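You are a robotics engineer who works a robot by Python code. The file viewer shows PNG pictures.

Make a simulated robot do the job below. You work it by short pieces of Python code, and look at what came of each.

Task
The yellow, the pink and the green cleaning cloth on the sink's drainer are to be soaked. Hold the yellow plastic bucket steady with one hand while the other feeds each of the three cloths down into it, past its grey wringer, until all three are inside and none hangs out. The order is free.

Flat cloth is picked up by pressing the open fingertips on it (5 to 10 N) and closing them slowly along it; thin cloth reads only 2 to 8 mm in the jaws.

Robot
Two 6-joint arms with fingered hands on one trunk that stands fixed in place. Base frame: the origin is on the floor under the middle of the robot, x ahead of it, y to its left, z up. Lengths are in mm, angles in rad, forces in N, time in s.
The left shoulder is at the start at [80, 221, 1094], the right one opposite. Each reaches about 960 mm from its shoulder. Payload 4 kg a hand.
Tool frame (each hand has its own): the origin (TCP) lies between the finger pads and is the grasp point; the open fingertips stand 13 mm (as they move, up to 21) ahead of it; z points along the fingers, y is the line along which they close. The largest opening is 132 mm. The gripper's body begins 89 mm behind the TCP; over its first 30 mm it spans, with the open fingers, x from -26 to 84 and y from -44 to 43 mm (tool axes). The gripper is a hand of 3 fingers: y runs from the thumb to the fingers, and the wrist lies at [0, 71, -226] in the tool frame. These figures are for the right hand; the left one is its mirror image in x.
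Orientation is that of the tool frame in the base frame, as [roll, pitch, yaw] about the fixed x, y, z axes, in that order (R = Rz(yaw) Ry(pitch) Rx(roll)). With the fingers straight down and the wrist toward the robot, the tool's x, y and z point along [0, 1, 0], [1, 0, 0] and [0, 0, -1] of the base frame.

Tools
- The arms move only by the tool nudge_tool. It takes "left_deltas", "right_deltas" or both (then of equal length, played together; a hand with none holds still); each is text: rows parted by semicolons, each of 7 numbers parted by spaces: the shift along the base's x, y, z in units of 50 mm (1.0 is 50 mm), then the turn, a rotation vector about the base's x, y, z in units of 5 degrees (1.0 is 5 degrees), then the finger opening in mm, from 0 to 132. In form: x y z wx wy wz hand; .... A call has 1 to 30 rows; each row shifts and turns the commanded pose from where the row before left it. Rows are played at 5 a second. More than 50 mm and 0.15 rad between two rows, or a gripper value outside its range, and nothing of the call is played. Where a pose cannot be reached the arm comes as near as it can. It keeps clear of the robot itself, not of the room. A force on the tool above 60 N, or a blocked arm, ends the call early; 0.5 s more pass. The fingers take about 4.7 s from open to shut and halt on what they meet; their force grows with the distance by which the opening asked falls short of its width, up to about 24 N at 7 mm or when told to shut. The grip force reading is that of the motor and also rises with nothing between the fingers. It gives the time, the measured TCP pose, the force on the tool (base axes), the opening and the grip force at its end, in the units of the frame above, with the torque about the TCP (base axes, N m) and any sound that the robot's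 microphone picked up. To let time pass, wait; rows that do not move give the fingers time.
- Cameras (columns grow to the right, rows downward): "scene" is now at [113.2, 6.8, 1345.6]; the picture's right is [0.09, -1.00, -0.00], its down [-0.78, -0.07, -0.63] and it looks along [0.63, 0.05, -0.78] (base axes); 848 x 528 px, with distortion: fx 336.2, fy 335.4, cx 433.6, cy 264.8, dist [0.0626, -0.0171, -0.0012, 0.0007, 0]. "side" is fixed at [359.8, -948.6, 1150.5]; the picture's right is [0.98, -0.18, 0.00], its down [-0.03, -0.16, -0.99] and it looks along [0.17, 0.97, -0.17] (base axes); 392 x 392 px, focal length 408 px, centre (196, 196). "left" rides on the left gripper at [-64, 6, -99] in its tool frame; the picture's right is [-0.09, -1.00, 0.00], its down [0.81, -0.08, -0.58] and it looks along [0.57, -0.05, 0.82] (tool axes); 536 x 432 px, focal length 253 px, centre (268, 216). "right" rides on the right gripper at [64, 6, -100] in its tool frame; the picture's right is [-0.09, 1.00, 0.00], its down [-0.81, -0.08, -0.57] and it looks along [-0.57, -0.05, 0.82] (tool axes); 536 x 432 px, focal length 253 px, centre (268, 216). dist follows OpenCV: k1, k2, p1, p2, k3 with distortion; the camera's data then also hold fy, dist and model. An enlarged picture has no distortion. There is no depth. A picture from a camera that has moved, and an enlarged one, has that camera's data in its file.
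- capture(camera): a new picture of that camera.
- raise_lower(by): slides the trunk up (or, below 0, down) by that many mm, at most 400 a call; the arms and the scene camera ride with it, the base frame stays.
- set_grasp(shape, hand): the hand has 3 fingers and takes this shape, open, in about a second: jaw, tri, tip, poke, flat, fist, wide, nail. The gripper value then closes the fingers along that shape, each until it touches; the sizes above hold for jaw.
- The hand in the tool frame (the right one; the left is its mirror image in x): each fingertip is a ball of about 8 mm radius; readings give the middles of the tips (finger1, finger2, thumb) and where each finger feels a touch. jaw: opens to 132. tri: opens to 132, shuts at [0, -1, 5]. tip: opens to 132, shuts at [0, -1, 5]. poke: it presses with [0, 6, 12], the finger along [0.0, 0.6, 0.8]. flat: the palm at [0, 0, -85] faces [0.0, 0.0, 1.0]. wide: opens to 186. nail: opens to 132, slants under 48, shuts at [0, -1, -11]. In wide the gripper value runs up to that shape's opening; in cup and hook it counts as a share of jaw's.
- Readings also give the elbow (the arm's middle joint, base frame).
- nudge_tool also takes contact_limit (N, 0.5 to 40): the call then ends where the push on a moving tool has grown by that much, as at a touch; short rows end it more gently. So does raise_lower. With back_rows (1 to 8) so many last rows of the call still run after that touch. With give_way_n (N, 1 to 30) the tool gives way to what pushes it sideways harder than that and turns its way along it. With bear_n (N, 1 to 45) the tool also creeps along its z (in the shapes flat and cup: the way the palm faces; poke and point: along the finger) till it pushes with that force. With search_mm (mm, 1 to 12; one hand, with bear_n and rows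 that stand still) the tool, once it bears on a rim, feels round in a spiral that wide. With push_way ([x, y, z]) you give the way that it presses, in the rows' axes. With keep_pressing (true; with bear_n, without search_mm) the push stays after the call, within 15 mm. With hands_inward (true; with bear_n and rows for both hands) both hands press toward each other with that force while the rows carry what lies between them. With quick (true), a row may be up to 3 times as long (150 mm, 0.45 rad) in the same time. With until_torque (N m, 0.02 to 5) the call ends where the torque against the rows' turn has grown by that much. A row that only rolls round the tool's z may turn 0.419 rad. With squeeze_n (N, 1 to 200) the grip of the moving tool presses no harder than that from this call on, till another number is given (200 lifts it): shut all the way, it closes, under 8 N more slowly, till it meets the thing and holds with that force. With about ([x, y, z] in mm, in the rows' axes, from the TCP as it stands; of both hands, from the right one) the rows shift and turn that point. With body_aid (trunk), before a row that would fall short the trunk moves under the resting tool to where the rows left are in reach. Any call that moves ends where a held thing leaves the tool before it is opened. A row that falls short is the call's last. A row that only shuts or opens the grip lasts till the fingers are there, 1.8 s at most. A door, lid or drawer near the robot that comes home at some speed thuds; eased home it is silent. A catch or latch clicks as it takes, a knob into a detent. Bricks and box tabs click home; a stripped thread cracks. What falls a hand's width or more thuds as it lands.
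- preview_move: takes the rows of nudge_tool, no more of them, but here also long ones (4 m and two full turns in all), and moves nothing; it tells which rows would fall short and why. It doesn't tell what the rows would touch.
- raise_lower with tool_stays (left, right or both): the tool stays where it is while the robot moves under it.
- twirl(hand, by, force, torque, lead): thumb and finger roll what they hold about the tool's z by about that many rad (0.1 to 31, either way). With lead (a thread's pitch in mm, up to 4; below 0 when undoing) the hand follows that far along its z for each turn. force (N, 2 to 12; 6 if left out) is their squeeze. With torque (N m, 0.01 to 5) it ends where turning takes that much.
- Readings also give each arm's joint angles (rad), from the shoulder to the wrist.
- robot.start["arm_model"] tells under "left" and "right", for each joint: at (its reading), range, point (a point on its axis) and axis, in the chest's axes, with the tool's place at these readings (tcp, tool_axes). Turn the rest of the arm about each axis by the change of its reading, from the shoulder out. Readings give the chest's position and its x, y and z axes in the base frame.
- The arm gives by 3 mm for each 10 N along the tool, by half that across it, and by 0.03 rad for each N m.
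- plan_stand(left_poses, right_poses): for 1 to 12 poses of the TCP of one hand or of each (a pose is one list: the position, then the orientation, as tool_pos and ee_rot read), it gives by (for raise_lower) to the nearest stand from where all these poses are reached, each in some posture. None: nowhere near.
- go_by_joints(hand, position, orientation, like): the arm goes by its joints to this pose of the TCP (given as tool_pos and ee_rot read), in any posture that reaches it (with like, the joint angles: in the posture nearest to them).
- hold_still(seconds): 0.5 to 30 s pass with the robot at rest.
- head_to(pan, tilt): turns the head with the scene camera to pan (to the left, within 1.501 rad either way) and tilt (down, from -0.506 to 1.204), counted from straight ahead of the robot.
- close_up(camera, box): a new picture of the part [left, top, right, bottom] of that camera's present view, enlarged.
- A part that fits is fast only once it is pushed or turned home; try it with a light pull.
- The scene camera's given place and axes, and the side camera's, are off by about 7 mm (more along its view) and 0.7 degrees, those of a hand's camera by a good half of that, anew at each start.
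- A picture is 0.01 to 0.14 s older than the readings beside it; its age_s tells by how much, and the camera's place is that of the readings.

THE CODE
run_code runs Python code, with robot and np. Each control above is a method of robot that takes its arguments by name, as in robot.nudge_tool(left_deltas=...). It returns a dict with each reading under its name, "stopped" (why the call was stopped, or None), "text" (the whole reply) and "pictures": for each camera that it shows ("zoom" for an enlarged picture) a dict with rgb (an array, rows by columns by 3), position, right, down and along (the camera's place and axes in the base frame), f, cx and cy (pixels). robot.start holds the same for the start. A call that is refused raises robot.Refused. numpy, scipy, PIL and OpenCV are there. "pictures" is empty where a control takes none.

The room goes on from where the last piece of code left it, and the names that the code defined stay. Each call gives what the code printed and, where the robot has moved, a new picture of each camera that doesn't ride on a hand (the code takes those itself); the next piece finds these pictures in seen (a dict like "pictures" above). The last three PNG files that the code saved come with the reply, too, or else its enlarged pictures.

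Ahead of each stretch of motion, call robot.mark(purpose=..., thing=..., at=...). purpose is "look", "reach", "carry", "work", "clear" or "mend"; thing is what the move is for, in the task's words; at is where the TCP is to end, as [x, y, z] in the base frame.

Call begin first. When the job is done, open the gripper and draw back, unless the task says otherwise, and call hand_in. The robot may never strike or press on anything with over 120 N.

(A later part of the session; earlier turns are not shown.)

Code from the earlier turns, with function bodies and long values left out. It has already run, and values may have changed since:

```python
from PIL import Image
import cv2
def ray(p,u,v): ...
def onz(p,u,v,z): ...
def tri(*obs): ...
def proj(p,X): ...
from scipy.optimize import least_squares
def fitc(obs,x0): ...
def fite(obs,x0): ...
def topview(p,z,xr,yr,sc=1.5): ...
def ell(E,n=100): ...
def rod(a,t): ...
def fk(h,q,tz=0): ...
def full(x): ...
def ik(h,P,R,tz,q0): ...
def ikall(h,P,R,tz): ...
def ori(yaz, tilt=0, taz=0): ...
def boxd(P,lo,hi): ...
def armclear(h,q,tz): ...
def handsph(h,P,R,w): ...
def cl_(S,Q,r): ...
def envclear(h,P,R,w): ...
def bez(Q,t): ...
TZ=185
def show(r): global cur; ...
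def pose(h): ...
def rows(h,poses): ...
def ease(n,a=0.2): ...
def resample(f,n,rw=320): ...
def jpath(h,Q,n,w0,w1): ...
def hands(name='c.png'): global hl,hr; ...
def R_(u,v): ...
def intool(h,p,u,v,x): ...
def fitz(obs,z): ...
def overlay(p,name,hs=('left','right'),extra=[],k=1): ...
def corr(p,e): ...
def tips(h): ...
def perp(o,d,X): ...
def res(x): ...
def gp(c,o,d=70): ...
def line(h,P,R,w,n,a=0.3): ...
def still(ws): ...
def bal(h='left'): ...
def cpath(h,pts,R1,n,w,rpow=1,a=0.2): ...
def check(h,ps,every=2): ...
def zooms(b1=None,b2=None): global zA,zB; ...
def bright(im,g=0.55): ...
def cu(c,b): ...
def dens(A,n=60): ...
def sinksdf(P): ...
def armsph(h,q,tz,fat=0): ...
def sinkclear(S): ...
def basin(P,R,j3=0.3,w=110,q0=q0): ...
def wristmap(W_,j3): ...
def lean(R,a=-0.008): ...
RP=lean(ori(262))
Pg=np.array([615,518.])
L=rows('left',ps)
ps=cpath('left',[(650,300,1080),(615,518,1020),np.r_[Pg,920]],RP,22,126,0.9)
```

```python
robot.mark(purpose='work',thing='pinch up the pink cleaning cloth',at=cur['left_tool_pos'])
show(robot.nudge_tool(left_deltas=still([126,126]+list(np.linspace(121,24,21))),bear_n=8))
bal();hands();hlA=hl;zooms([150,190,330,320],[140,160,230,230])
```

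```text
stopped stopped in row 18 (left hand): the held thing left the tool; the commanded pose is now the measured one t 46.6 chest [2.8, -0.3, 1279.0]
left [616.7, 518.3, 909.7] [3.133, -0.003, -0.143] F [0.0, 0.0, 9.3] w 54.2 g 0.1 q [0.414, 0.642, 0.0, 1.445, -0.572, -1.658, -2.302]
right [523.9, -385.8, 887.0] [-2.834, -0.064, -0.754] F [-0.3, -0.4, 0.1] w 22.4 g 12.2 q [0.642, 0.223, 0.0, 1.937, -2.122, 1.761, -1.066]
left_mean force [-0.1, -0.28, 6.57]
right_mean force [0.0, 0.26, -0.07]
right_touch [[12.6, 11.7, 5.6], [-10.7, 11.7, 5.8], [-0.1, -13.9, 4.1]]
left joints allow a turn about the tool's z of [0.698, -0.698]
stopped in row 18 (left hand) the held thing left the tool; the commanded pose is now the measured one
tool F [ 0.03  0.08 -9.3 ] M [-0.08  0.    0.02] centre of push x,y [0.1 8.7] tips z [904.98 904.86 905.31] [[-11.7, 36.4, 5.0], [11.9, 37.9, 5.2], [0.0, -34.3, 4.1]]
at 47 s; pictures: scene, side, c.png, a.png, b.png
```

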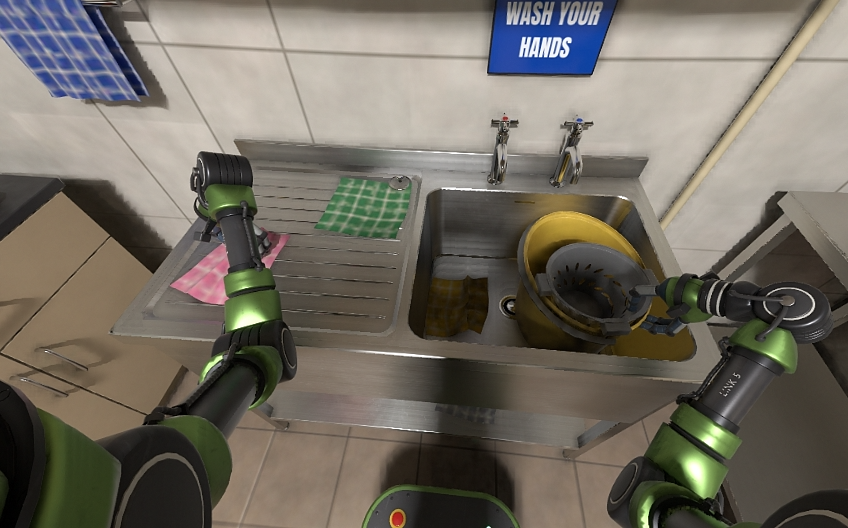

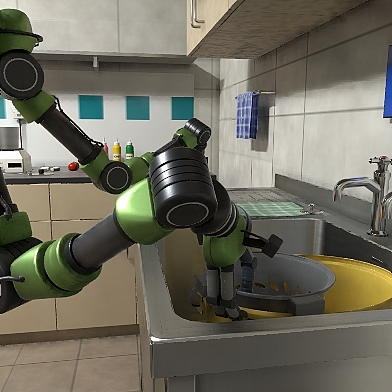

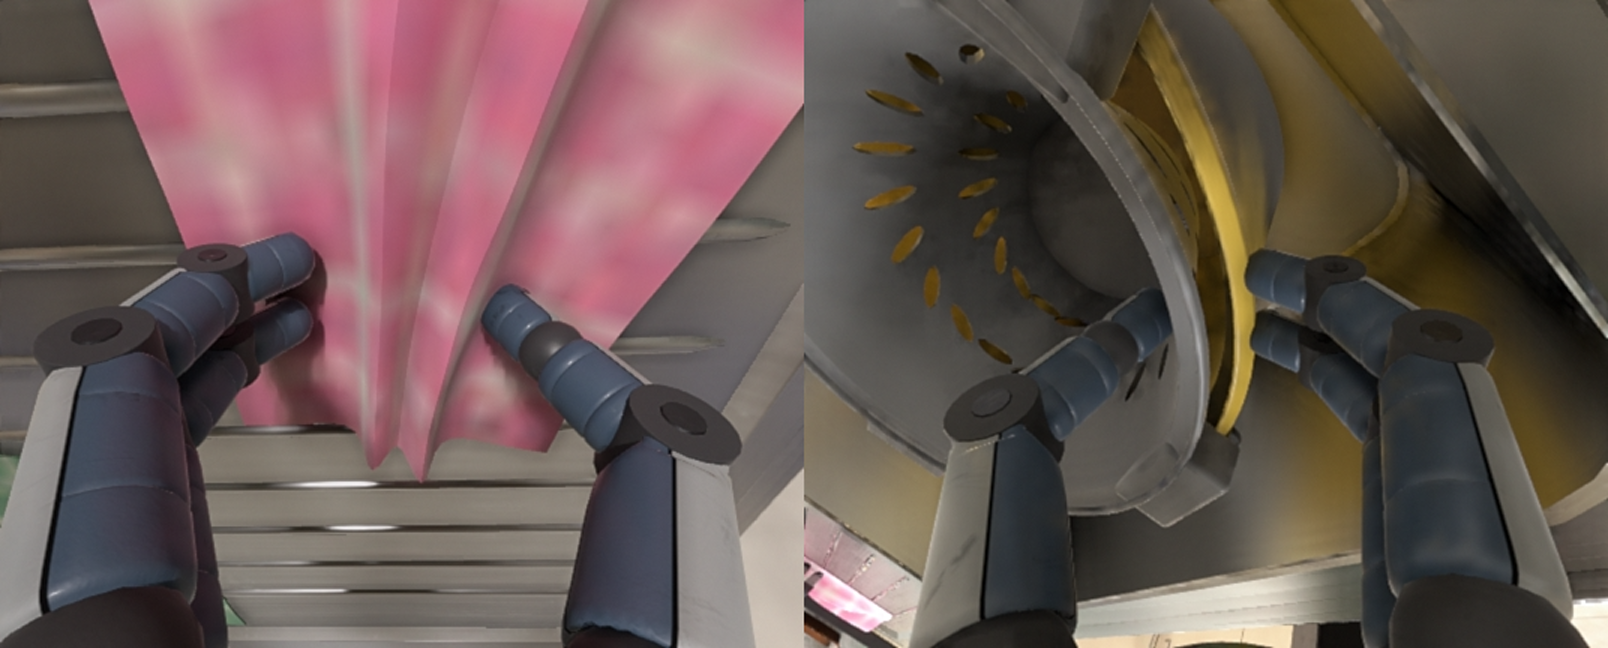

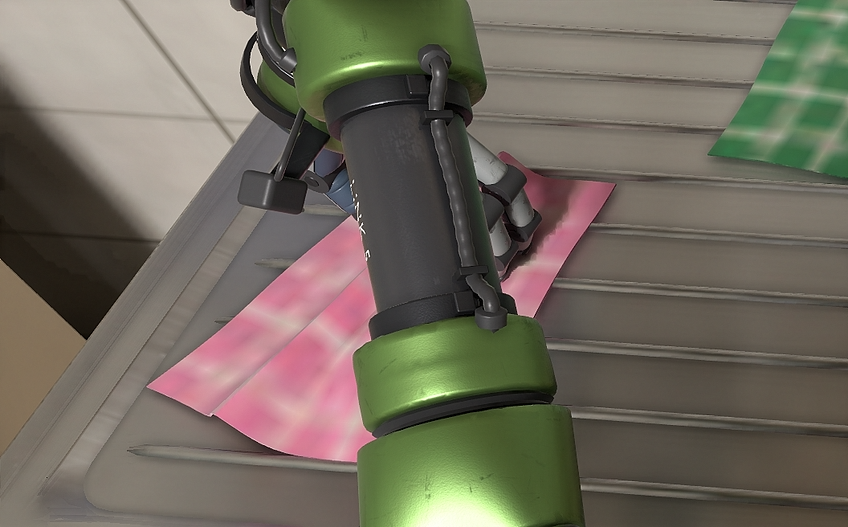

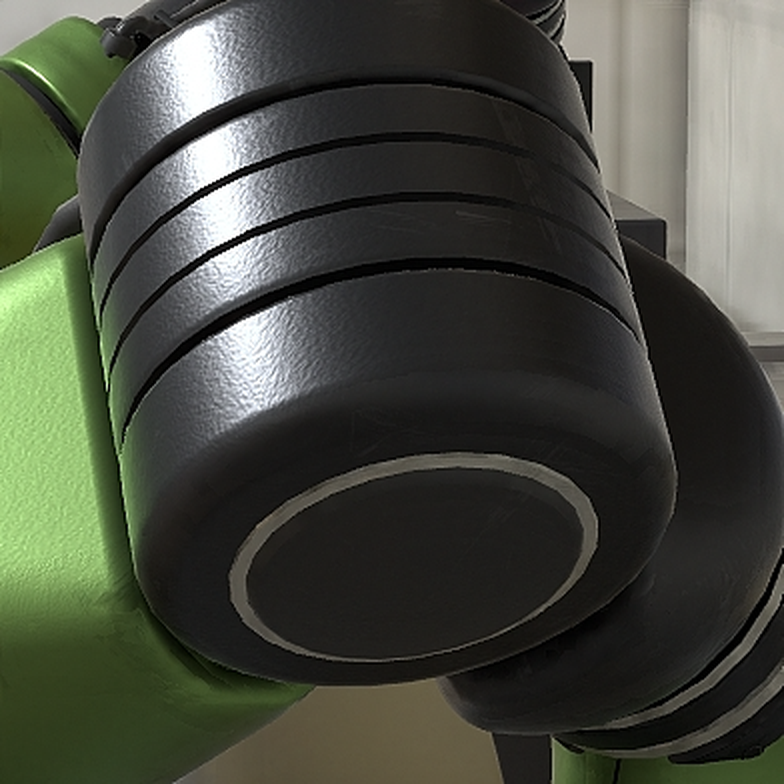

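```python
show(robot.nudge_tool(left_deltas=still(list(np.linspace(49,0,11))+[0,0]),bear_n=8))
bal();hands();hlB=hl
zz=cu('left',[168,90,368,290]);Image.fromarray(zz['rgb']).resize((1072,864),Image.LANCZOS).save('a.png')
```

```text
stopped None t 52.4 chest [2.8, -0.5, 1279.0]
left [615.2, 518.7, 907.5] [3.137, -0.002, -0.14] F [0.4, 0.6, 8.8] w 11.1 g 23.7 q [0.412, 0.637, 0.0, 1.447, -0.574, -1.651, -2.299]
right [523.9, -385.8, 887.0] [-2.834, -0.064, -0.754] F [1.1, 0.6, 0.7] w 22.3 g 12.1 q [0.642, 0.223, 0.0, 1.937, -2.122, 1.761, -1.066]
left_mean force [-0.11, -0.3, 7.39]
right_mean force [-0.24, 0.1, -0.04]
right_touch [[11.7, 12.1, 5.3], [-10.1, 12.6, 6.3], [1.5, -13.8, 3.8]]
left joints allow a turn about the tool's z of [0.698, -0.698]
tool F [ 0.33 -0.61 -8.8 ] M [0.02 0.02 0.  ] centre of push x,y [ 1.9 -2.6] tips z [904.62 904.56 906.36] [[-11.3, 9.3, 2.9], [11.7, 8.3, 3.0], [-0.2, -9.1, 1.1]]
at 52 s; pictures: scene, side, c.png, a.png
```

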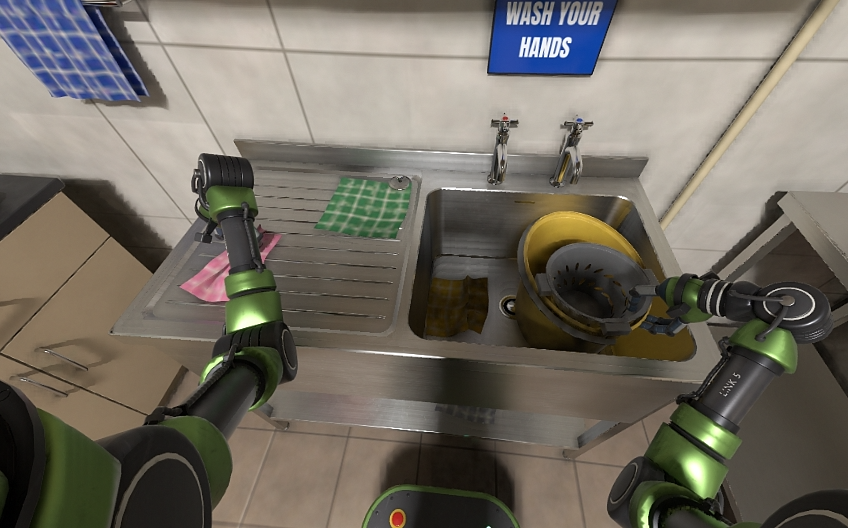

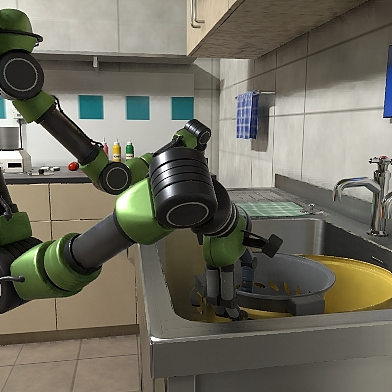

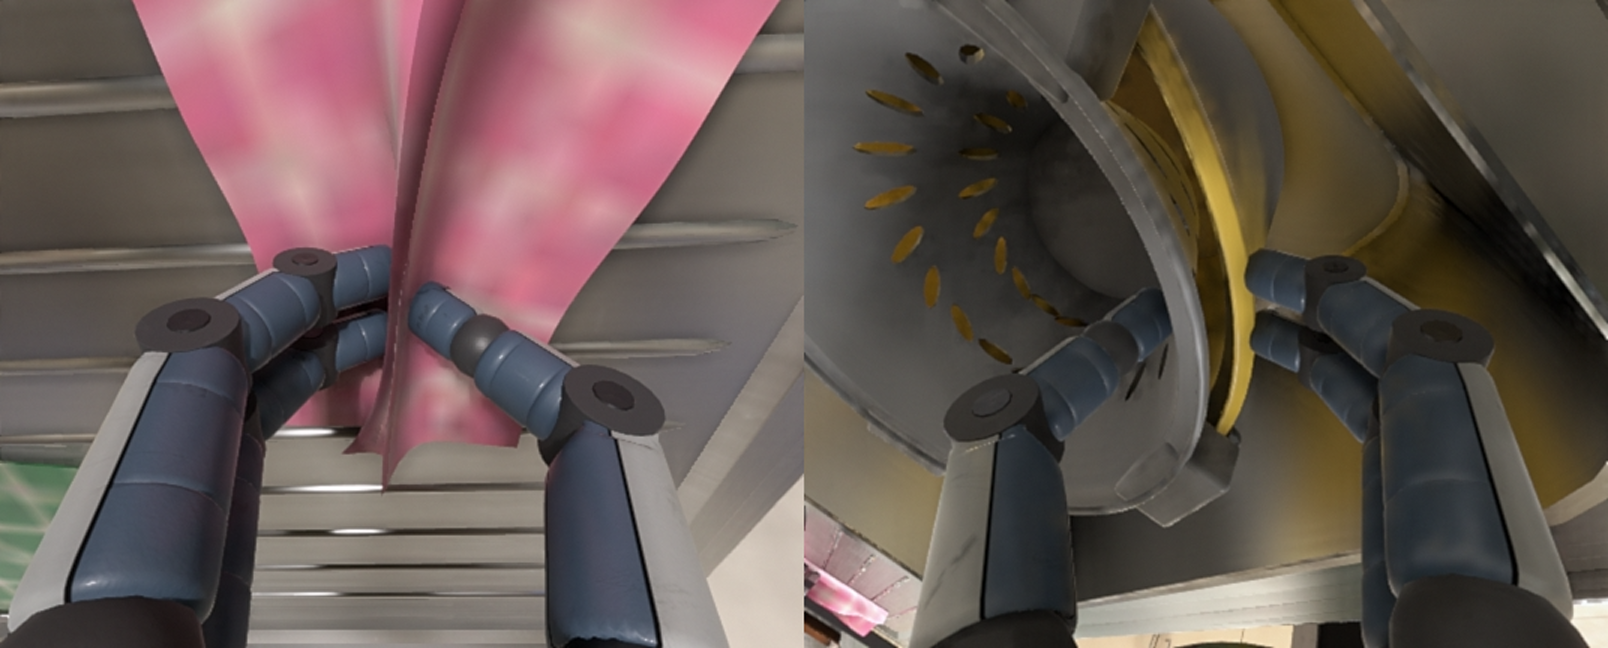

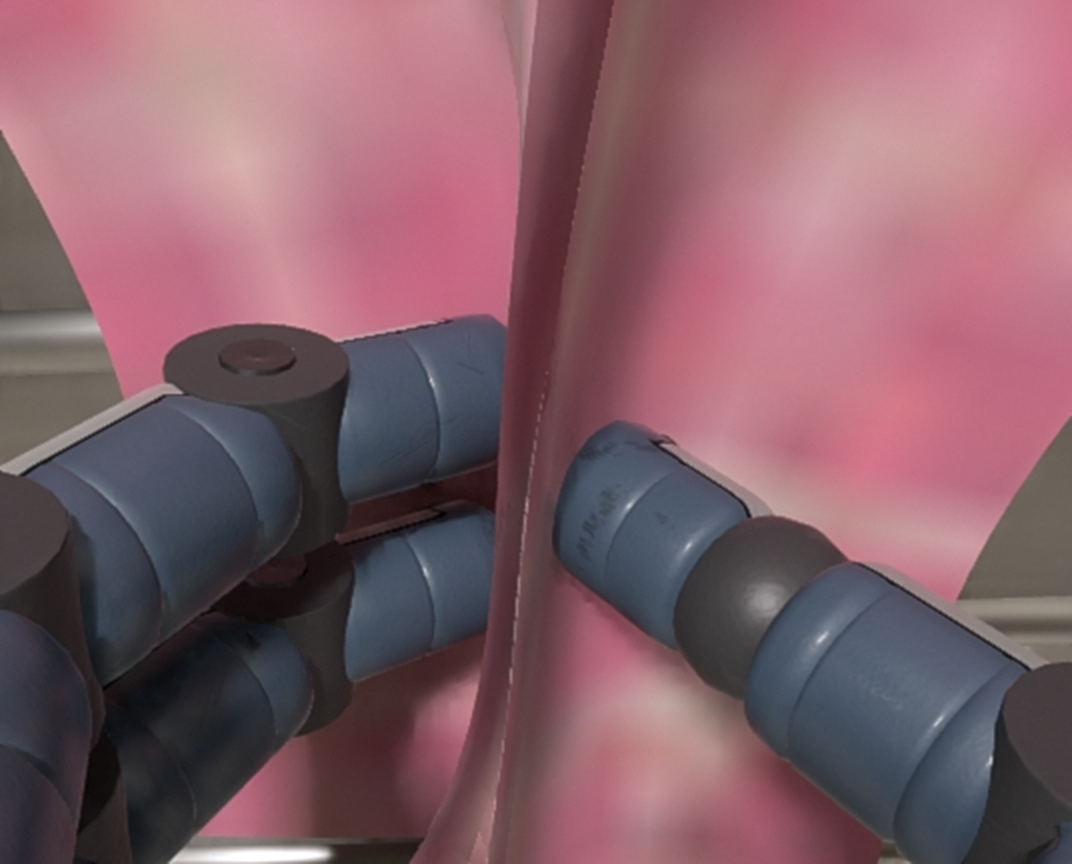

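```python
ps=cpath('left',[(615,518,1020),(615,450,1100),(640,270,1110)],ori(225,15,-20),15,0,1.3)
check('left',ps,4)
robot.mark(purpose='carry',thing='pink cleaning cloth',at=[775,-280,885])
show(robot.nudge_tool(left_deltas=rows('left',ps)))
hands();zooms()
```

```text
0 [615. 519. 915.] [ 0.41  0.65  0.    1.45 -0.58 -1.66 -2.31] 0.0 arm 69 306 hand [632. 670. 589.]
4 [ 616.  491. 1012.] [ 0.39  0.71  0.    1.66 -0.5  -1.79 -2.5 ] 0.0 arm 77 224 hand [625. 657. 569.]
8 [ 624.  404. 1083.] [ 0.27  0.74  0.    1.87 -0.42 -1.91 -2.61] 0.0 arm 81 177 hand [568. 595. 505.]
12 [ 637.  295. 1108.] [ 0.09  0.73  0.    1.97 -0.4  -1.92 -2.61] 0.0 arm 79 170 hand [477. 505. 408.]
14 [ 640.  270. 1110.] [ 0.04  0.73  0.    1.98 -0.4  -1.92 -2.6 ] 0.0 arm 78 171 hand [456. 484. 386.]
left 15 rows, max step [28.75  0.07]
stopped None t 55.9 chest [3.9, -1.0, 1280.3]
left [640.8, 266.5, 1105.5] [-3.031, -0.239, -0.8] F [-0.2, -0.6, 0.1] w 10.9 g 24.0 q [0.037, 0.723, 0.0, 1.988, -0.396, -1.915, -2.597]
right [524.1, -385.7, 887.0] [-2.834, -0.064, -0.754] F [-0.4, 0.8, -0.3] w 22.2 g 11.8 q [0.642, 0.223, 0.0, 1.941, -2.122, 1.763, -1.066]
right_touch [[11.9, 12.3, 6.4], [-11.6, 12.0, 6.1], [0.8, -13.8, 4.0]]
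left joints allow a turn about the tool's z of [0.524, -0.175]
at 56 s; pictures: scene, side, c.png, a.png, b.png
```

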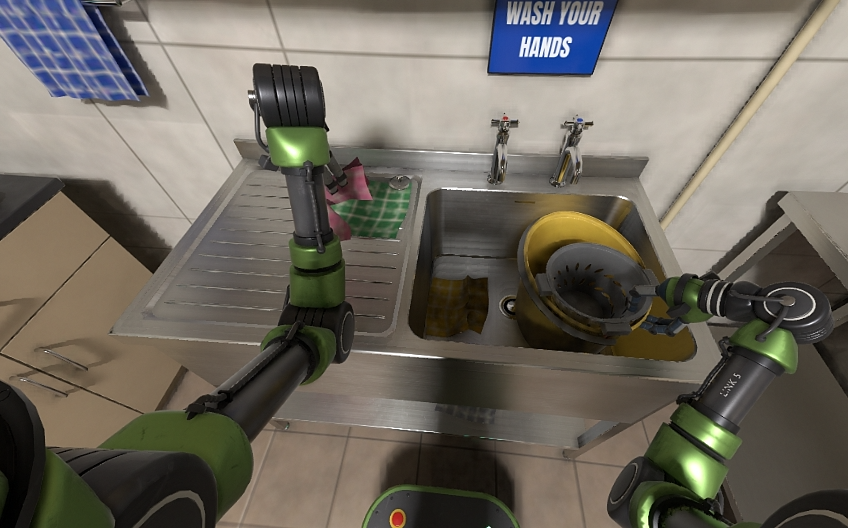

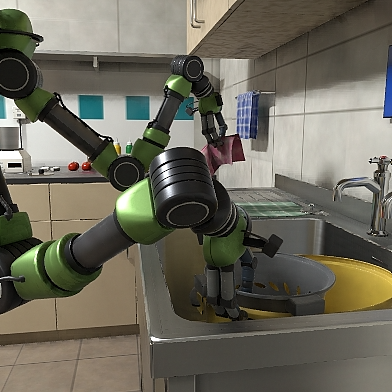

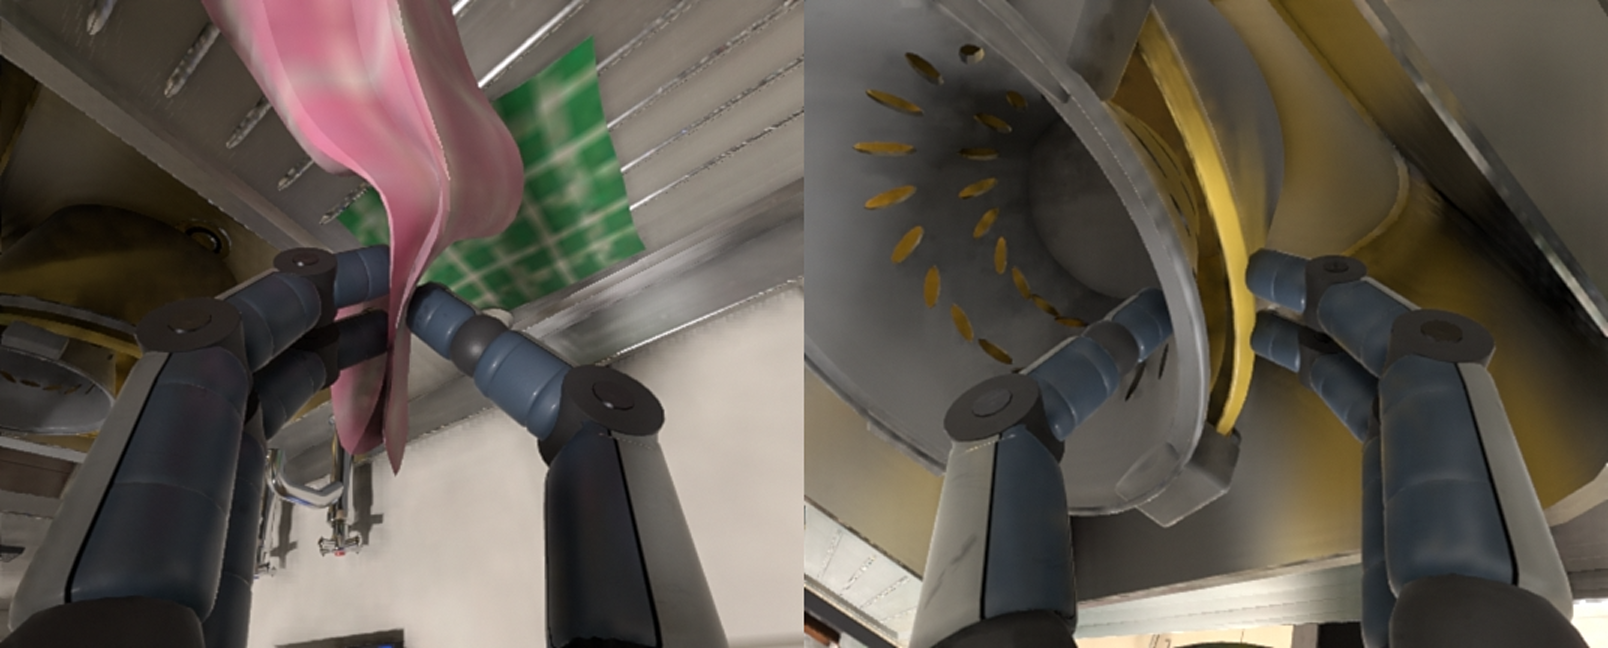

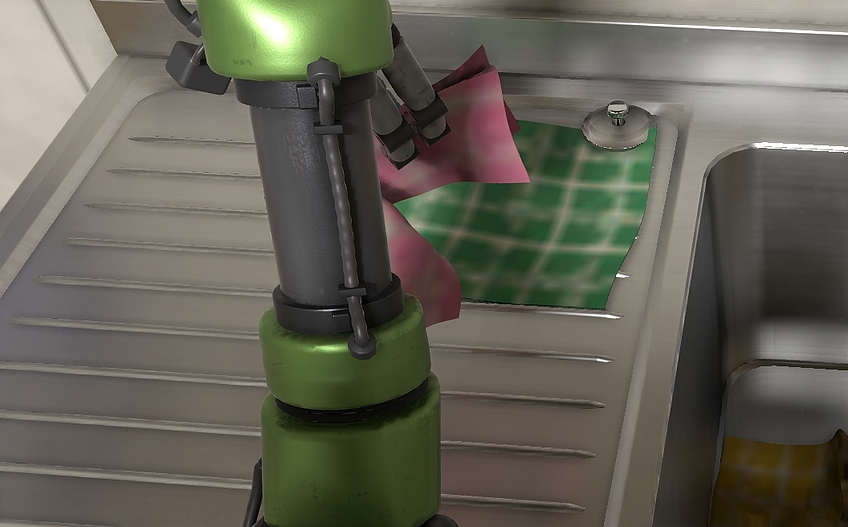

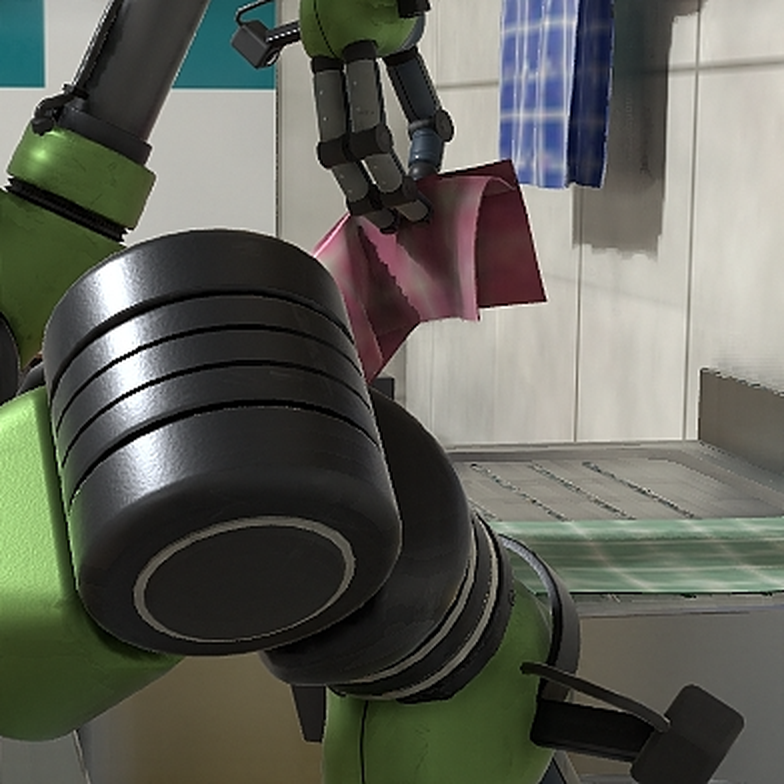

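```python
for P in ([772,-292,880],[770,-285,868],[772,-280,860]):
  for yaz,tilt,taz in ((175,35,-52),(175,38,-58),(170,34,-52),(168,36,-58),(180,38,-55)):
        R=ori(yaz,tilt,taz);q,e=ik('left',np.array(P,float),R,TZ,[-0.6,1,0,0.6,-0.5,-0.6,-2.5])
        print(P,yaz,tilt,taz,q,round(e,1),envclear('left',P,R,4),envclear('left',P,R,50))
RF=ori(177,34,-52)
ps=cpath('left',[(670,60,1115),(745,-150,1105),(768,-305,1095)],RF,19,0,1.0)
check('left',ps,3)
show(robot.nudge_tool(left_deltas=rows('left',ps)))
hands();zooms([470,100,730,300],[242,130,392,310])
```

```text
[772, -292, 880] 175 35 -52 [-0.65  1.13  0.    0.21 -1.02 -0.29 -1.57] 4.6 [29.  6. 51.] [22. -3. 45.]
[772, -292, 880] 175 38 -58 [-0.62  1.12  0.    0.21 -0.93 -0.23 -1.59] 2.5 [21.  7. 51.] [21. -1. 46.]
[772, -292, 880] 170 34 -52 [-0.64  1.13  0.    0.21 -0.95 -0.24 -1.72] 4.8 [33.  6. 49.] [22. -2. 44.]
[772, -292, 880] 168 36 -58 [-0.62  1.12  0.    0.21 -0.75 -0.17 -1.88] 3.8 [26.  8. 48.] [22. -0. 43.]
[772, -292, 880] 180 38 -55 [-0.64  1.12  0.    0.21 -1.04 -0.31 -1.44] 2.7 [21.  6. 53.] [21. -3. 48.]
[770, -285, 868] 175 35 -52 [-0.64  1.11  0.    0.21 -1.05 -0.28 -1.54] 3.4 [16.  3. 60.] [16. -2. 55.]
[770, -285, 868] 175 38 -58 [-0.62  1.1   0.    0.21 -0.97 -0.21 -1.55] 1.5 [ 8.  6. 61.] [ 8.  0. 57.]
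[770, -285, 868] 170 34 -52 [-0.63  1.11  0.    0.21 -0.98 -0.23 -1.68] 3.6 [20.  4. 58.] [20. -1. 54.]
[770, -285, 868] 168 36 -58 [-0.61  1.1   0.    0.21 -0.79 -0.15 -1.85] 2.7 [14.  7. 58.] [14.  2. 54.]
[770, -285, 868] 180 38 -55 [-0.63  1.1   0.    0.21 -1.08 -0.29 -1.4 ] 1.5 [ 8.  4. 63.] [ 8. -2. 59.]
[772, -280, 860] 175 35 -52 [-0.63  1.1   0.    0.21 -1.08 -0.27 -1.5 ] 4.9 [ 7.  7. 64.] [ 7.  3. 61.]
[772, -280, 860] 175 38 -58 [-0.61  1.09  0.    0.21 -1.02 -0.2  -1.51] 3.1 [-1. 10. 66.] [-1.  5. 62.]
[772, -280, 860] 170 34 -52 [-0.63  1.1   0.    0.21 -1.02 -0.22 -1.64] 5.1 [11.  8. 62.] [11.  4. 59.]
[772, -280, 860] 168 36 -58 [-0.6   1.09  0.    0.21 -0.83 -0.14 -1.81] 4.4 [ 6. 11. 62.] [ 6.  7. 59.]
[772, -280, 860] 180 38 -55 [-0.63  1.09  0.    0.21 -1.11 -0.28 -1.37] 3.1 [-1.  7. 68.] [-1.  3. 64.]
0 [ 642.  258. 1106.] [ 0.02  0.72  0.    1.98 -0.4  -1.9  -2.59] 0.0 arm 77 174 hand [444. 471. 374.]
3 [ 656.  177. 1108.] [-0.13  0.72  0.    1.96 -0.41 -1.86 -2.53] 0.0 arm 77 176 hand [375. 401. 302.]
6 [ 680.   69. 1109.] [-0.3   0.75  0.    1.85 -0.42 -1.74 -2.46] 0.0 arm 85 173 hand [294. 315. 214.]
9 [ 706.  -38. 1108.] [-0.44  0.81  0.    1.67 -0.42 -1.56 -2.39] 0.0 arm 102 171 hand [233. 246. 143.]
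12 [ 734. -144. 1104.] [-0.55  0.91  0.    1.41 -0.4  -1.33 -2.33] 0.0 arm 131 173 hand [196. 200. 121.]
15 [ 759. -251. 1098.] [-0.63  1.06  0.    1.03 -0.39 -1.03 -2.29] 0.0 arm 179 181 hand [197. 176.  91.]
18 [ 768. -305. 1095.] [-0.67  1.17  0.    0.76 -0.4  -0.84 -2.26] 0.0 arm 219 188 hand [199. 172.  86.]
left 19 rows, max step [36.71  0.06]
stopped None t 63.5 chest [4.8, -1.0, 1278.4]
left [768.5, -303.3, 1095.1] [-2.725, -0.43, -1.718] F [-0.8, -0.1, 0.2] w 10.8 g 24.3 q [-0.665, 1.157, 0.0, 0.81, -0.386, -0.862, -2.281]
right [524.8, -384.6, 886.6] [-2.834, -0.064, -0.752] F [-0.3, 1.3, -0.2] w 22.2 g 11.9 q [0.641, 0.222, 0.0, 1.943, -2.122, 1.763, -1.065]
right_touch [[11.7, 12.7, 5.8], [-11.5, 12.0, 5.4], [1.3, -14.4, 4.7]]
left joints allow a turn about the tool's z of [0.349, -0.524]
at 64 s; pictures: scene, side, c.png, a.png, b.png
```

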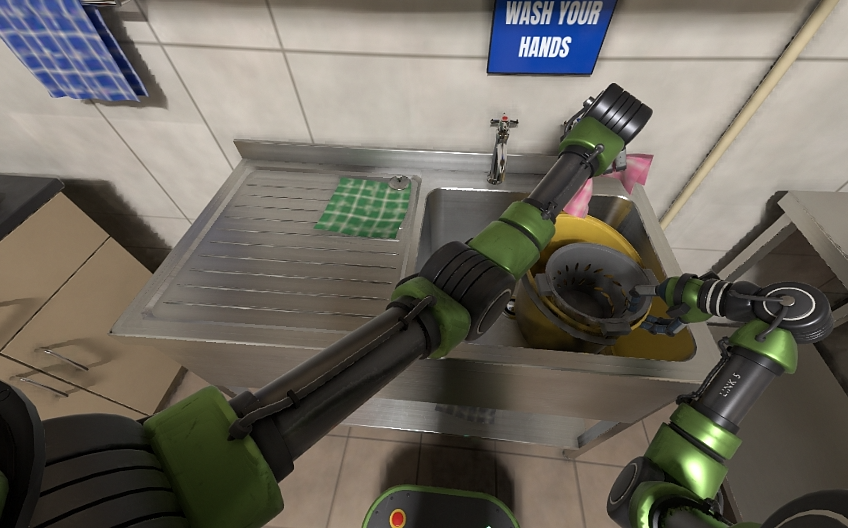

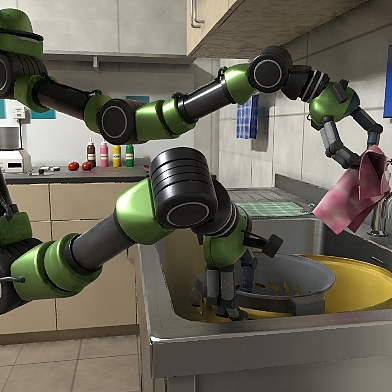

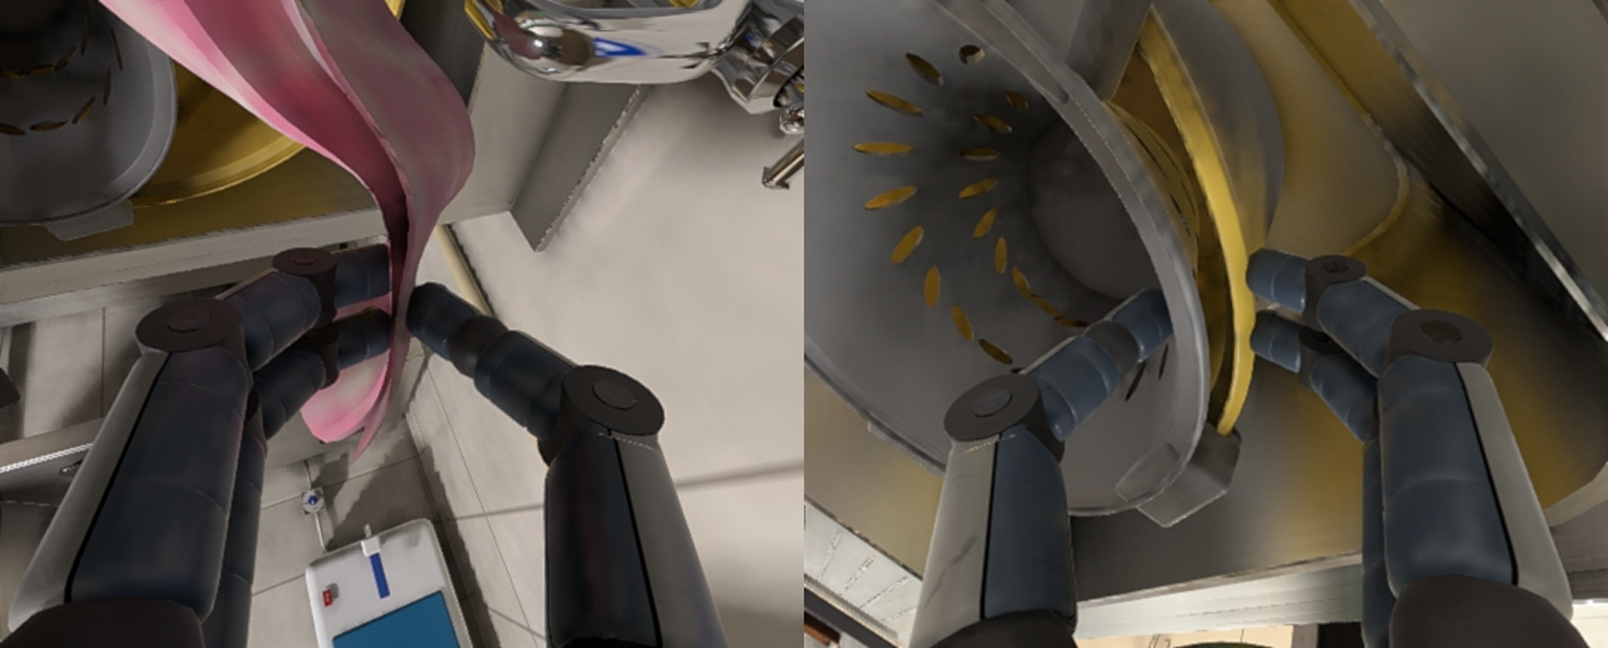

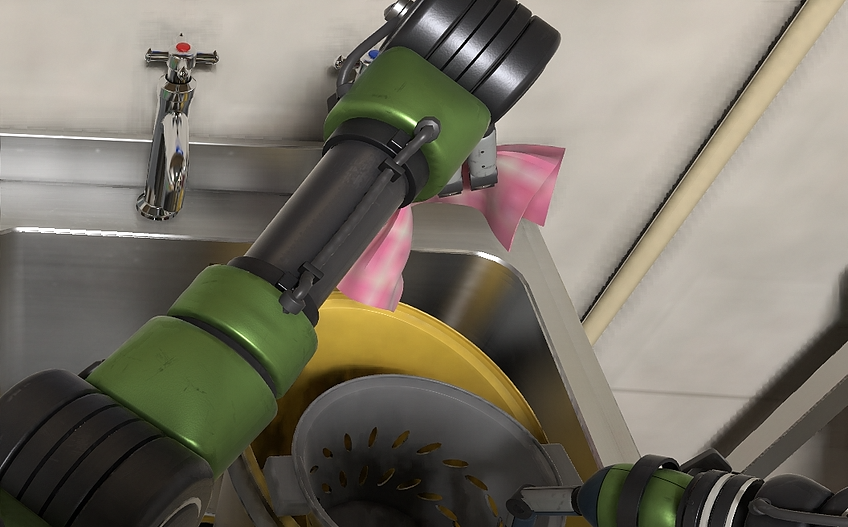

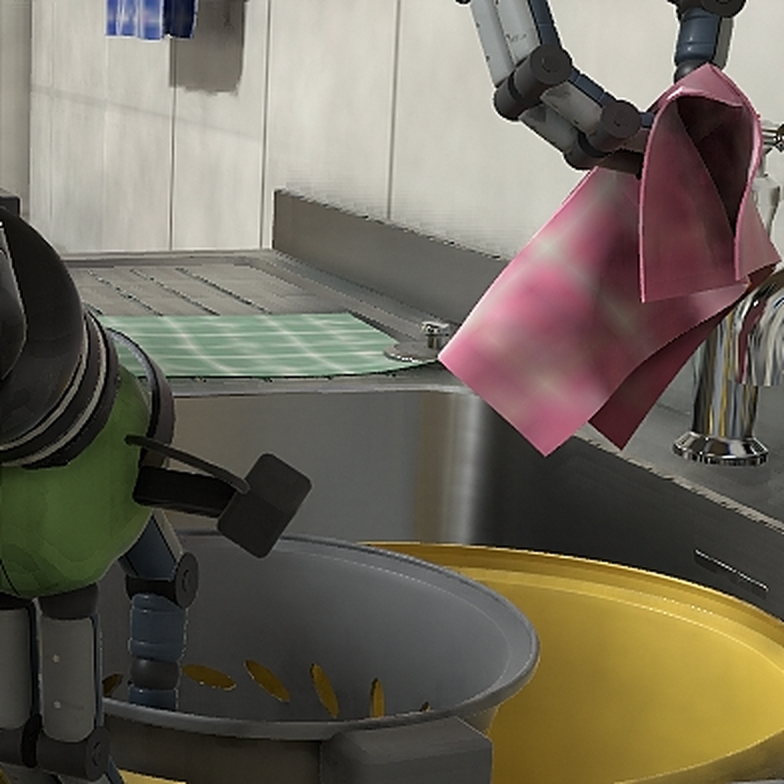

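```python
def gapm(X):
    X=np.array(X);d=X[:2]-[657,-295.5];c,s_=np.cos(.09),np.sin(.09);a=c*d[0]+s_*d[1];b=-s_*d[0]+c*d[1]
    ins=np.hypot(a/181,b/132)<1;dr=np.linalg.norm(ell([657,-295.5,0,181,132,.09],400)[:,:2]-X[:2],axis=1).min()
    return 'in rim %.0f, off wringer %.0f'%(dr if ins else -dr,np.linalg.norm(X[:2]-[596,-306.6])-110.6)
for n,a,b in [('low near',(394,311),(547,456)),('short near',(509,251),(641,302)),('short far',(545,226),(737,281)),('short top',(565,147),(709,65))]:
    X,e=tri((zA,*a),(zB,b[0]/2,b[1]/2));print(n,X,e,gapm(X))
for uv in [(439,358),(622,451)]:
    o,d=ray(zB,uv[0]/2,uv[1]/2)
    for y in (-240,-220,-200,-180):
        X=o+d*(y-o[1])/d[1];print(uv,X.round(),'dist from tcp',np.linalg.norm(X-pose('left')[0]).round(),proj(zA,X)[0].round(),gapm(X))
```

```text
low near [ 733.7 -287.2  961.2] [0.5, 0.5] in rim 103, off wringer 28
short near [ 729.9 -353.7 1038.2] [0.7, 0.7] in rim 55, off wringer 31
short far [ 748.9 -382.1 1050.3] [0.8, 0.8] in rim 21, off wringer 60
short top [ 745.7 -361.1 1126.2] [1.1, 1.1] in rim 41, off wringer 49
(439, 358) [ 707. -240.  994.] dist from tcp 135.0 [356. 303.] in rim 72, off wringer 18
(439, 358) [ 716. -220.  989.] dist from tcp 145.0 [329. 298.] in rim 50, off wringer 38
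(439, 358) [ 726. -200.  985.] dist from tcp 157.0 [303. 293.] in rim 28, off wringer 58
(439, 358) [ 736. -180.  980.] dist from tcp 172.0 [278. 287.] in rim 6, off wringer 78
(622, 451) [ 797. -240.  948.] dist from tcp 163.0 [327. 273.] in rim 24, off wringer 101
(622, 451) [ 809. -220.  942.] dist from tcp 179.0 [302. 268.] in rim 2, off wringer 119
(622, 451) [ 822. -200.  936.] dist from tcp 197.0 [279. 263.] in rim -21, off wringer 139
(622, 451) [ 834. -180.  930.] dist from tcp 216.0 [256. 258.] in rim -44, off wringer 159
at 64 s; pictures: none, as the robot has not moved
```

```python
RF2=ori(175,35,-53)
ps=line('left',[765,-300,985],RF2,0,8)
check('left',ps,3)
robot.mark(purpose='work',thing='feed the pink cleaning cloth down into the bucket past its wringer',at=[770,-282,875])
show(robot.nudge_tool(left_deltas=rows('left',ps)))
hands();zooms([470,140,730,340],[242,160,392,320])
```

```text
0 [ 768. -303. 1090.] [-0.67  1.16  0.    0.77 -0.39 -0.83 -2.27] 0.0 arm 215 193 hand [194. 167.  82.]
3 [ 767. -302. 1040.] [-0.66  1.09  0.    0.77 -0.41 -0.75 -2.24] 0.0 arm 189 244 hand [149. 121.  57.]
6 [ 765. -300.  991.] [-0.66  1.03  0.    0.73 -0.43 -0.65 -2.2 ] 0.0 arm 166 294 hand [109.  78.  43.]
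7 [ 765. -300.  985.] [-0.66  1.03  0.    0.72 -0.44 -0.63 -2.19] 0.0 arm 163 300 hand [105.  73.  42.]
left 8 rows, max step [18.17  0.01]
stopped None t 66.4 chest [4.7, -1.0, 1278.4]
left [763.8, -299.4, 984.0] [-2.712, -0.439, -1.749] F [0.1, 0.2, -0.1] w 10.8 g 23.8 q [-0.66, 1.009, 0.0, 0.771, -0.429, -0.665, -2.206]
right [524.8, -384.6, 886.6] [-2.834, -0.064, -0.752] F [-0.8, 1.3, 0.2] w 22.2 g 11.9 q [0.641, 0.222, 0.0, 1.943, -2.122, 1.763, -1.065]
right_touch [[12.2, 12.5, 6.3], [-11.4, 11.8, 6.1], [1.4, -14.2, 3.5]]
left joints allow a turn about the tool's z of [0.349, -0.698]
at 67 s; pictures: scene, side, c.png, a.png, b.png
```

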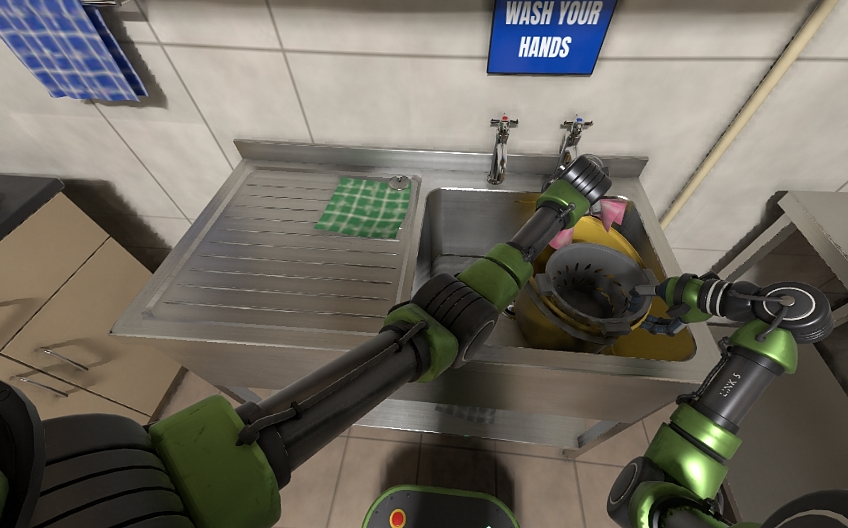

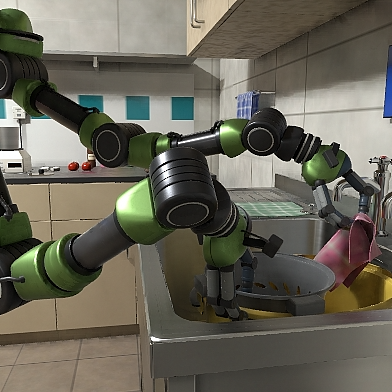

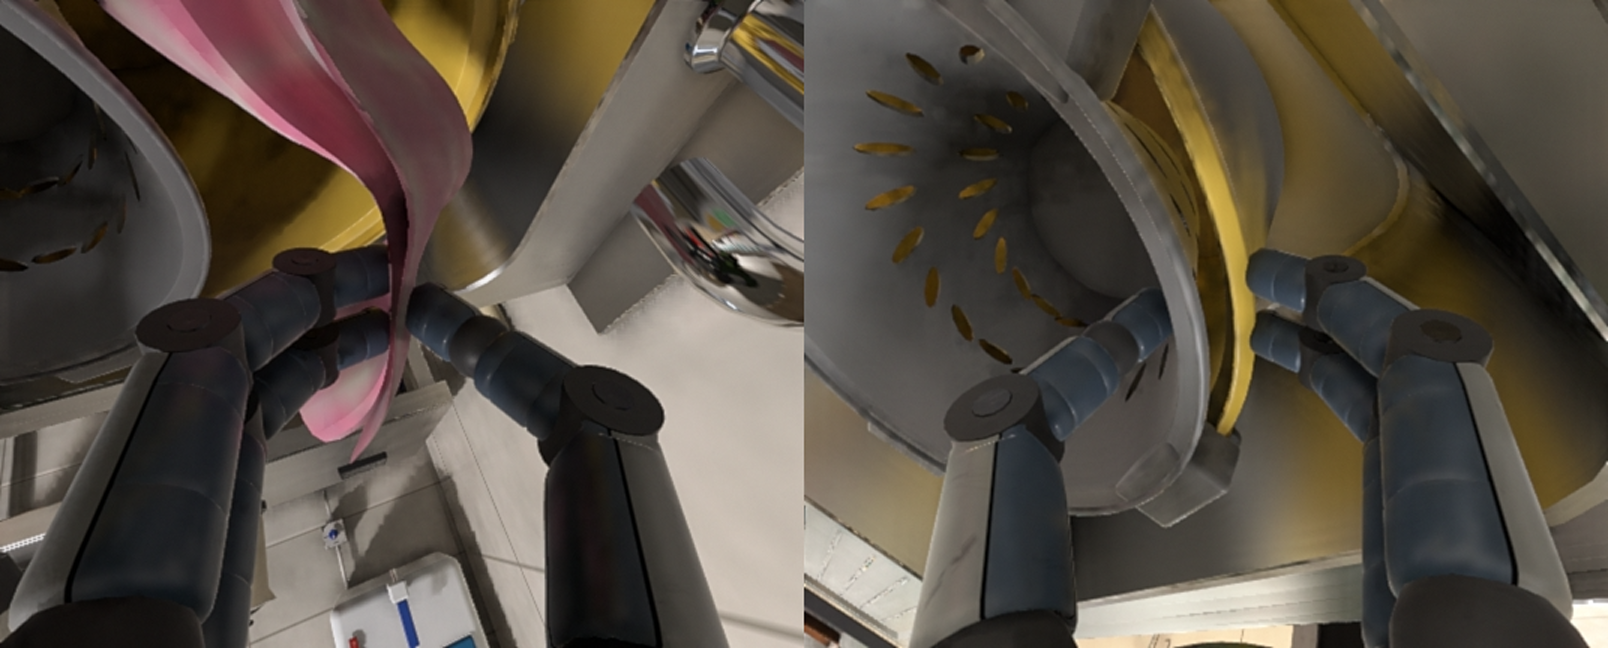

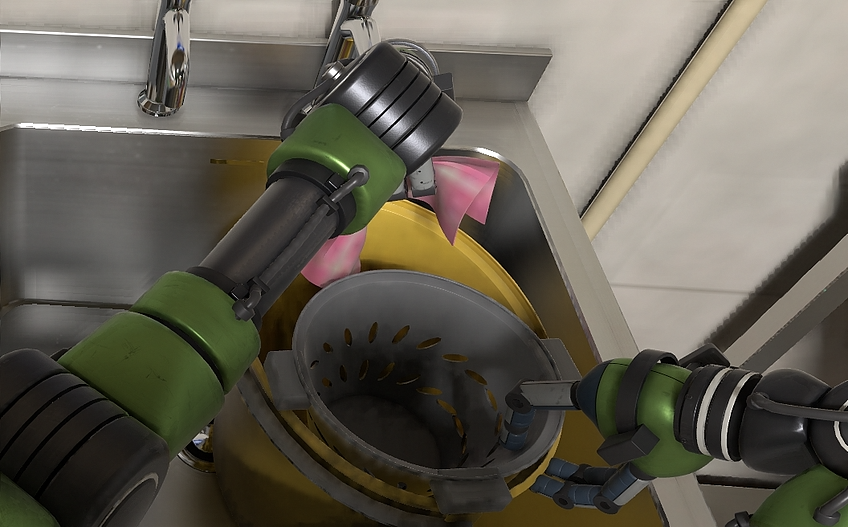

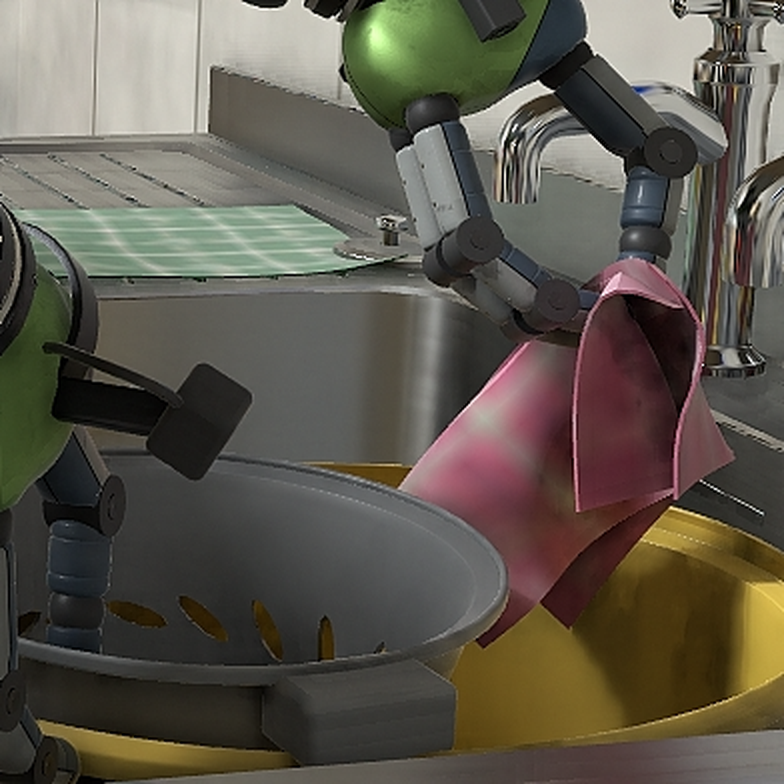

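```python
def handsph(h,P,R,w):
    m=1 if h=='right' else -1;L=[]
    def chain(pts,r):
        pts=np.array(pts,float)
        for a,b in zip(pts[:-1],pts[1:]):
            for t in np.linspace(0,1,4): L.append(np.r_[a+(b-a)*t,r])
    k=w/132
    for x,sg in ((12,1),(-12,1),(0,-1)):
        chain([(x,sg*(8+w/2),4),(x,sg*(23+53*k),-18),(x,sg*(37+32*k),-48),(x,sg*29,-92)],10.5)
    L.append([0,0,-120,44]);L.append([m*66,6,-104,20]);L.append([m*45,6,-120,20]);L.append([0,15,-155,34])
    L=np.array(L,float);L[:,:3]=L[:,:3]@R.T+P;return L
print('knuckles',intool('left',hl,188/1.5,321/1.5,-22),intool('left',hl,613/1.5,397/1.5,-10))
for P in ([772,-272,880],[770,-268,872],[775,-272,888]):
  for yaz,tilt,taz in ((175,35,-53),(172,37,-57),(168,36,-57)):
        R=ori(yaz,tilt,taz);q,e=ik('left',np.array(P,float),R,TZ-2,[-0.6,1,0,0.6,-0.5,-0.6,-2.5])
        print(P,yaz,tilt,taz,q,round(e,1),envclear('left',P,R,4),envclear('left',P,R,40))
```

```text
knuckles [-22.    41.59 -44.68] [-10.   -42.34 -44.43]
[772, -272, 880] 175 35 -53 [-0.62  1.    0.    0.48 -0.63 -0.38 -1.98] 0.0 [28.  9. 53.] [26.  1. 45.]
[772, -272, 880] 172 37 -57 [-0.6   0.97  0.    0.52 -0.46 -0.32 -2.14] 0.0 [25. 10. 53.] [25.  3. 45.]
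[772, -272, 880] 168 36 -57 [-0.59  0.98  0.    0.51 -0.35 -0.29 -2.31] 0.0 [28. 11. 51.] [27.  4. 43.]
[770, -268, 872] 175 35 -53 [-0.62  0.98  0.    0.5  -0.62 -0.37 -1.98] 0.0 [21.  8. 61.] [21.  2. 54.]
[770, -268, 872] 172 37 -57 [-0.6   0.95  0.    0.53 -0.45 -0.32 -2.14] 0.0 [18. 10. 61.] [18.  5. 54.]
[770, -268, 872] 168 36 -57 [-0.59  0.96  0.    0.52 -0.34 -0.29 -2.31] 0.0 [21. 11. 59.] [21.  6. 52.]
[775, -272, 888] 175 35 -53 [-0.62  1.01  0.    0.49 -0.6  -0.39 -2.01] 0.0 [36. 14. 45.] [25.  5. 38.]
[775, -272, 888] 172 37 -57 [-0.6   0.98  0.    0.53 -0.43 -0.34 -2.17] 0.0 [33. 15. 45.] [25.  7. 38.]
[775, -272, 888] 168 36 -57 [-0.59  0.99  0.    0.51 -0.33 -0.31 -2.33] 0.0 [36. 15. 44.] [26.  8. 36.]
at 67 s; pictures: none, as the robot has not moved
```

```python
PF=np.array([777,-268,874.]);RF3=ori(170,36,-57)
ps=line('left',PF,RF3,0,9);check('left',ps,4);print(envclear('left',PF,RF3,42))
show(robot.nudge_tool(left_deltas=rows('left',ps)))
zooms([470,140,730,340],[242,180,392,330]);Image.open('b.png').save('d.png')
if not cur['stopped']:
    robot.mark(purpose='clear',thing='pink cleaning cloth',at=PF.tolist())
    show(robot.nudge_tool(left_deltas=still([42,42])))
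hands()
z=cu('side',[242,180,392,330]);Image.fromarray(np.hstack([np.array(Image.open('d.png')),cv2.resize(z['rgb'],(784,784))])).save('b.png')
z=cu('scene',[470,160,730,360]);Image.fromarray(z['rgb']).save('a.png')
```

```text
0 [ 764. -298.  979.] [-0.66  1.02  0.    0.72 -0.44 -0.63 -2.19] 0.0 arm 160 304 hand [102.  68.  39.]
4 [ 771. -281.  921.] [-0.62  0.99  0.    0.62 -0.41 -0.46 -2.22] 0.0 arm 133 364 hand [57. 32. 30.]
8 [ 777. -268.  874.] [-0.59  1.02  0.    0.4  -0.47 -0.25 -2.16] 0.0 arm 126 412 hand [23. 17. 54.]
[18. 10. 47.]
left 9 rows, max step [16.73  0.01]
stopped None t 69.5 chest [4.8, -0.8, 1278.4]
left [776.5, -267.9, 874.8] [-2.676, -0.45, -1.851] F [0.2, -0.4, -0.7] w 10.8 g 24.1 q [-0.588, 0.97, 0.0, 0.511, -0.393, -0.297, -2.236]
right [524.8, -384.6, 886.6] [-2.834, -0.064, -0.752] F [0.3, 1.2, 0.1] w 22.2 g 10.9 q [0.642, 0.222, 0.0, 1.943, -2.122, 1.763, -1.065]
right_touch [[12.9, 11.7, 5.6], [-11.3, 12.0, 5.6], [0.9, -13.2, 4.8]]
left joints allow a turn about the tool's z of [0.0, -0.349]
stopped None t 70.8 chest [4.9, -0.7, 1278.4]
left [776.5, -267.8, 874.9] [-2.676, -0.45, -1.851] F [-0.8, 0.0, 0.4] w 41.9 g 0.0 q [-0.588, 0.969, 0.0, 0.515, -0.393, -0.297, -2.238]
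right [525.0, -384.5, 886.5] [-2.834, -0.064, -0.752] F [-0.5, 1.5, -0.2] w 22.6 g 12.2 q [0.641, 0.222, 0.0, 1.943, -2.122, 1.763, -1.065]
left_mean force [0.21, 0.01, -0.39]
right_mean force [0.21, 1.4, 0.53]
right_touch [[11.6, 13.5, 5.6], [-12.0, 12.6, 5.6], [0.8, -13.7, 3.6]]
left joints allow a turn about the tool's z of [0.0, -0.349]
at 72 s; pictures: scene, side, c.png, b.png, a.png
```

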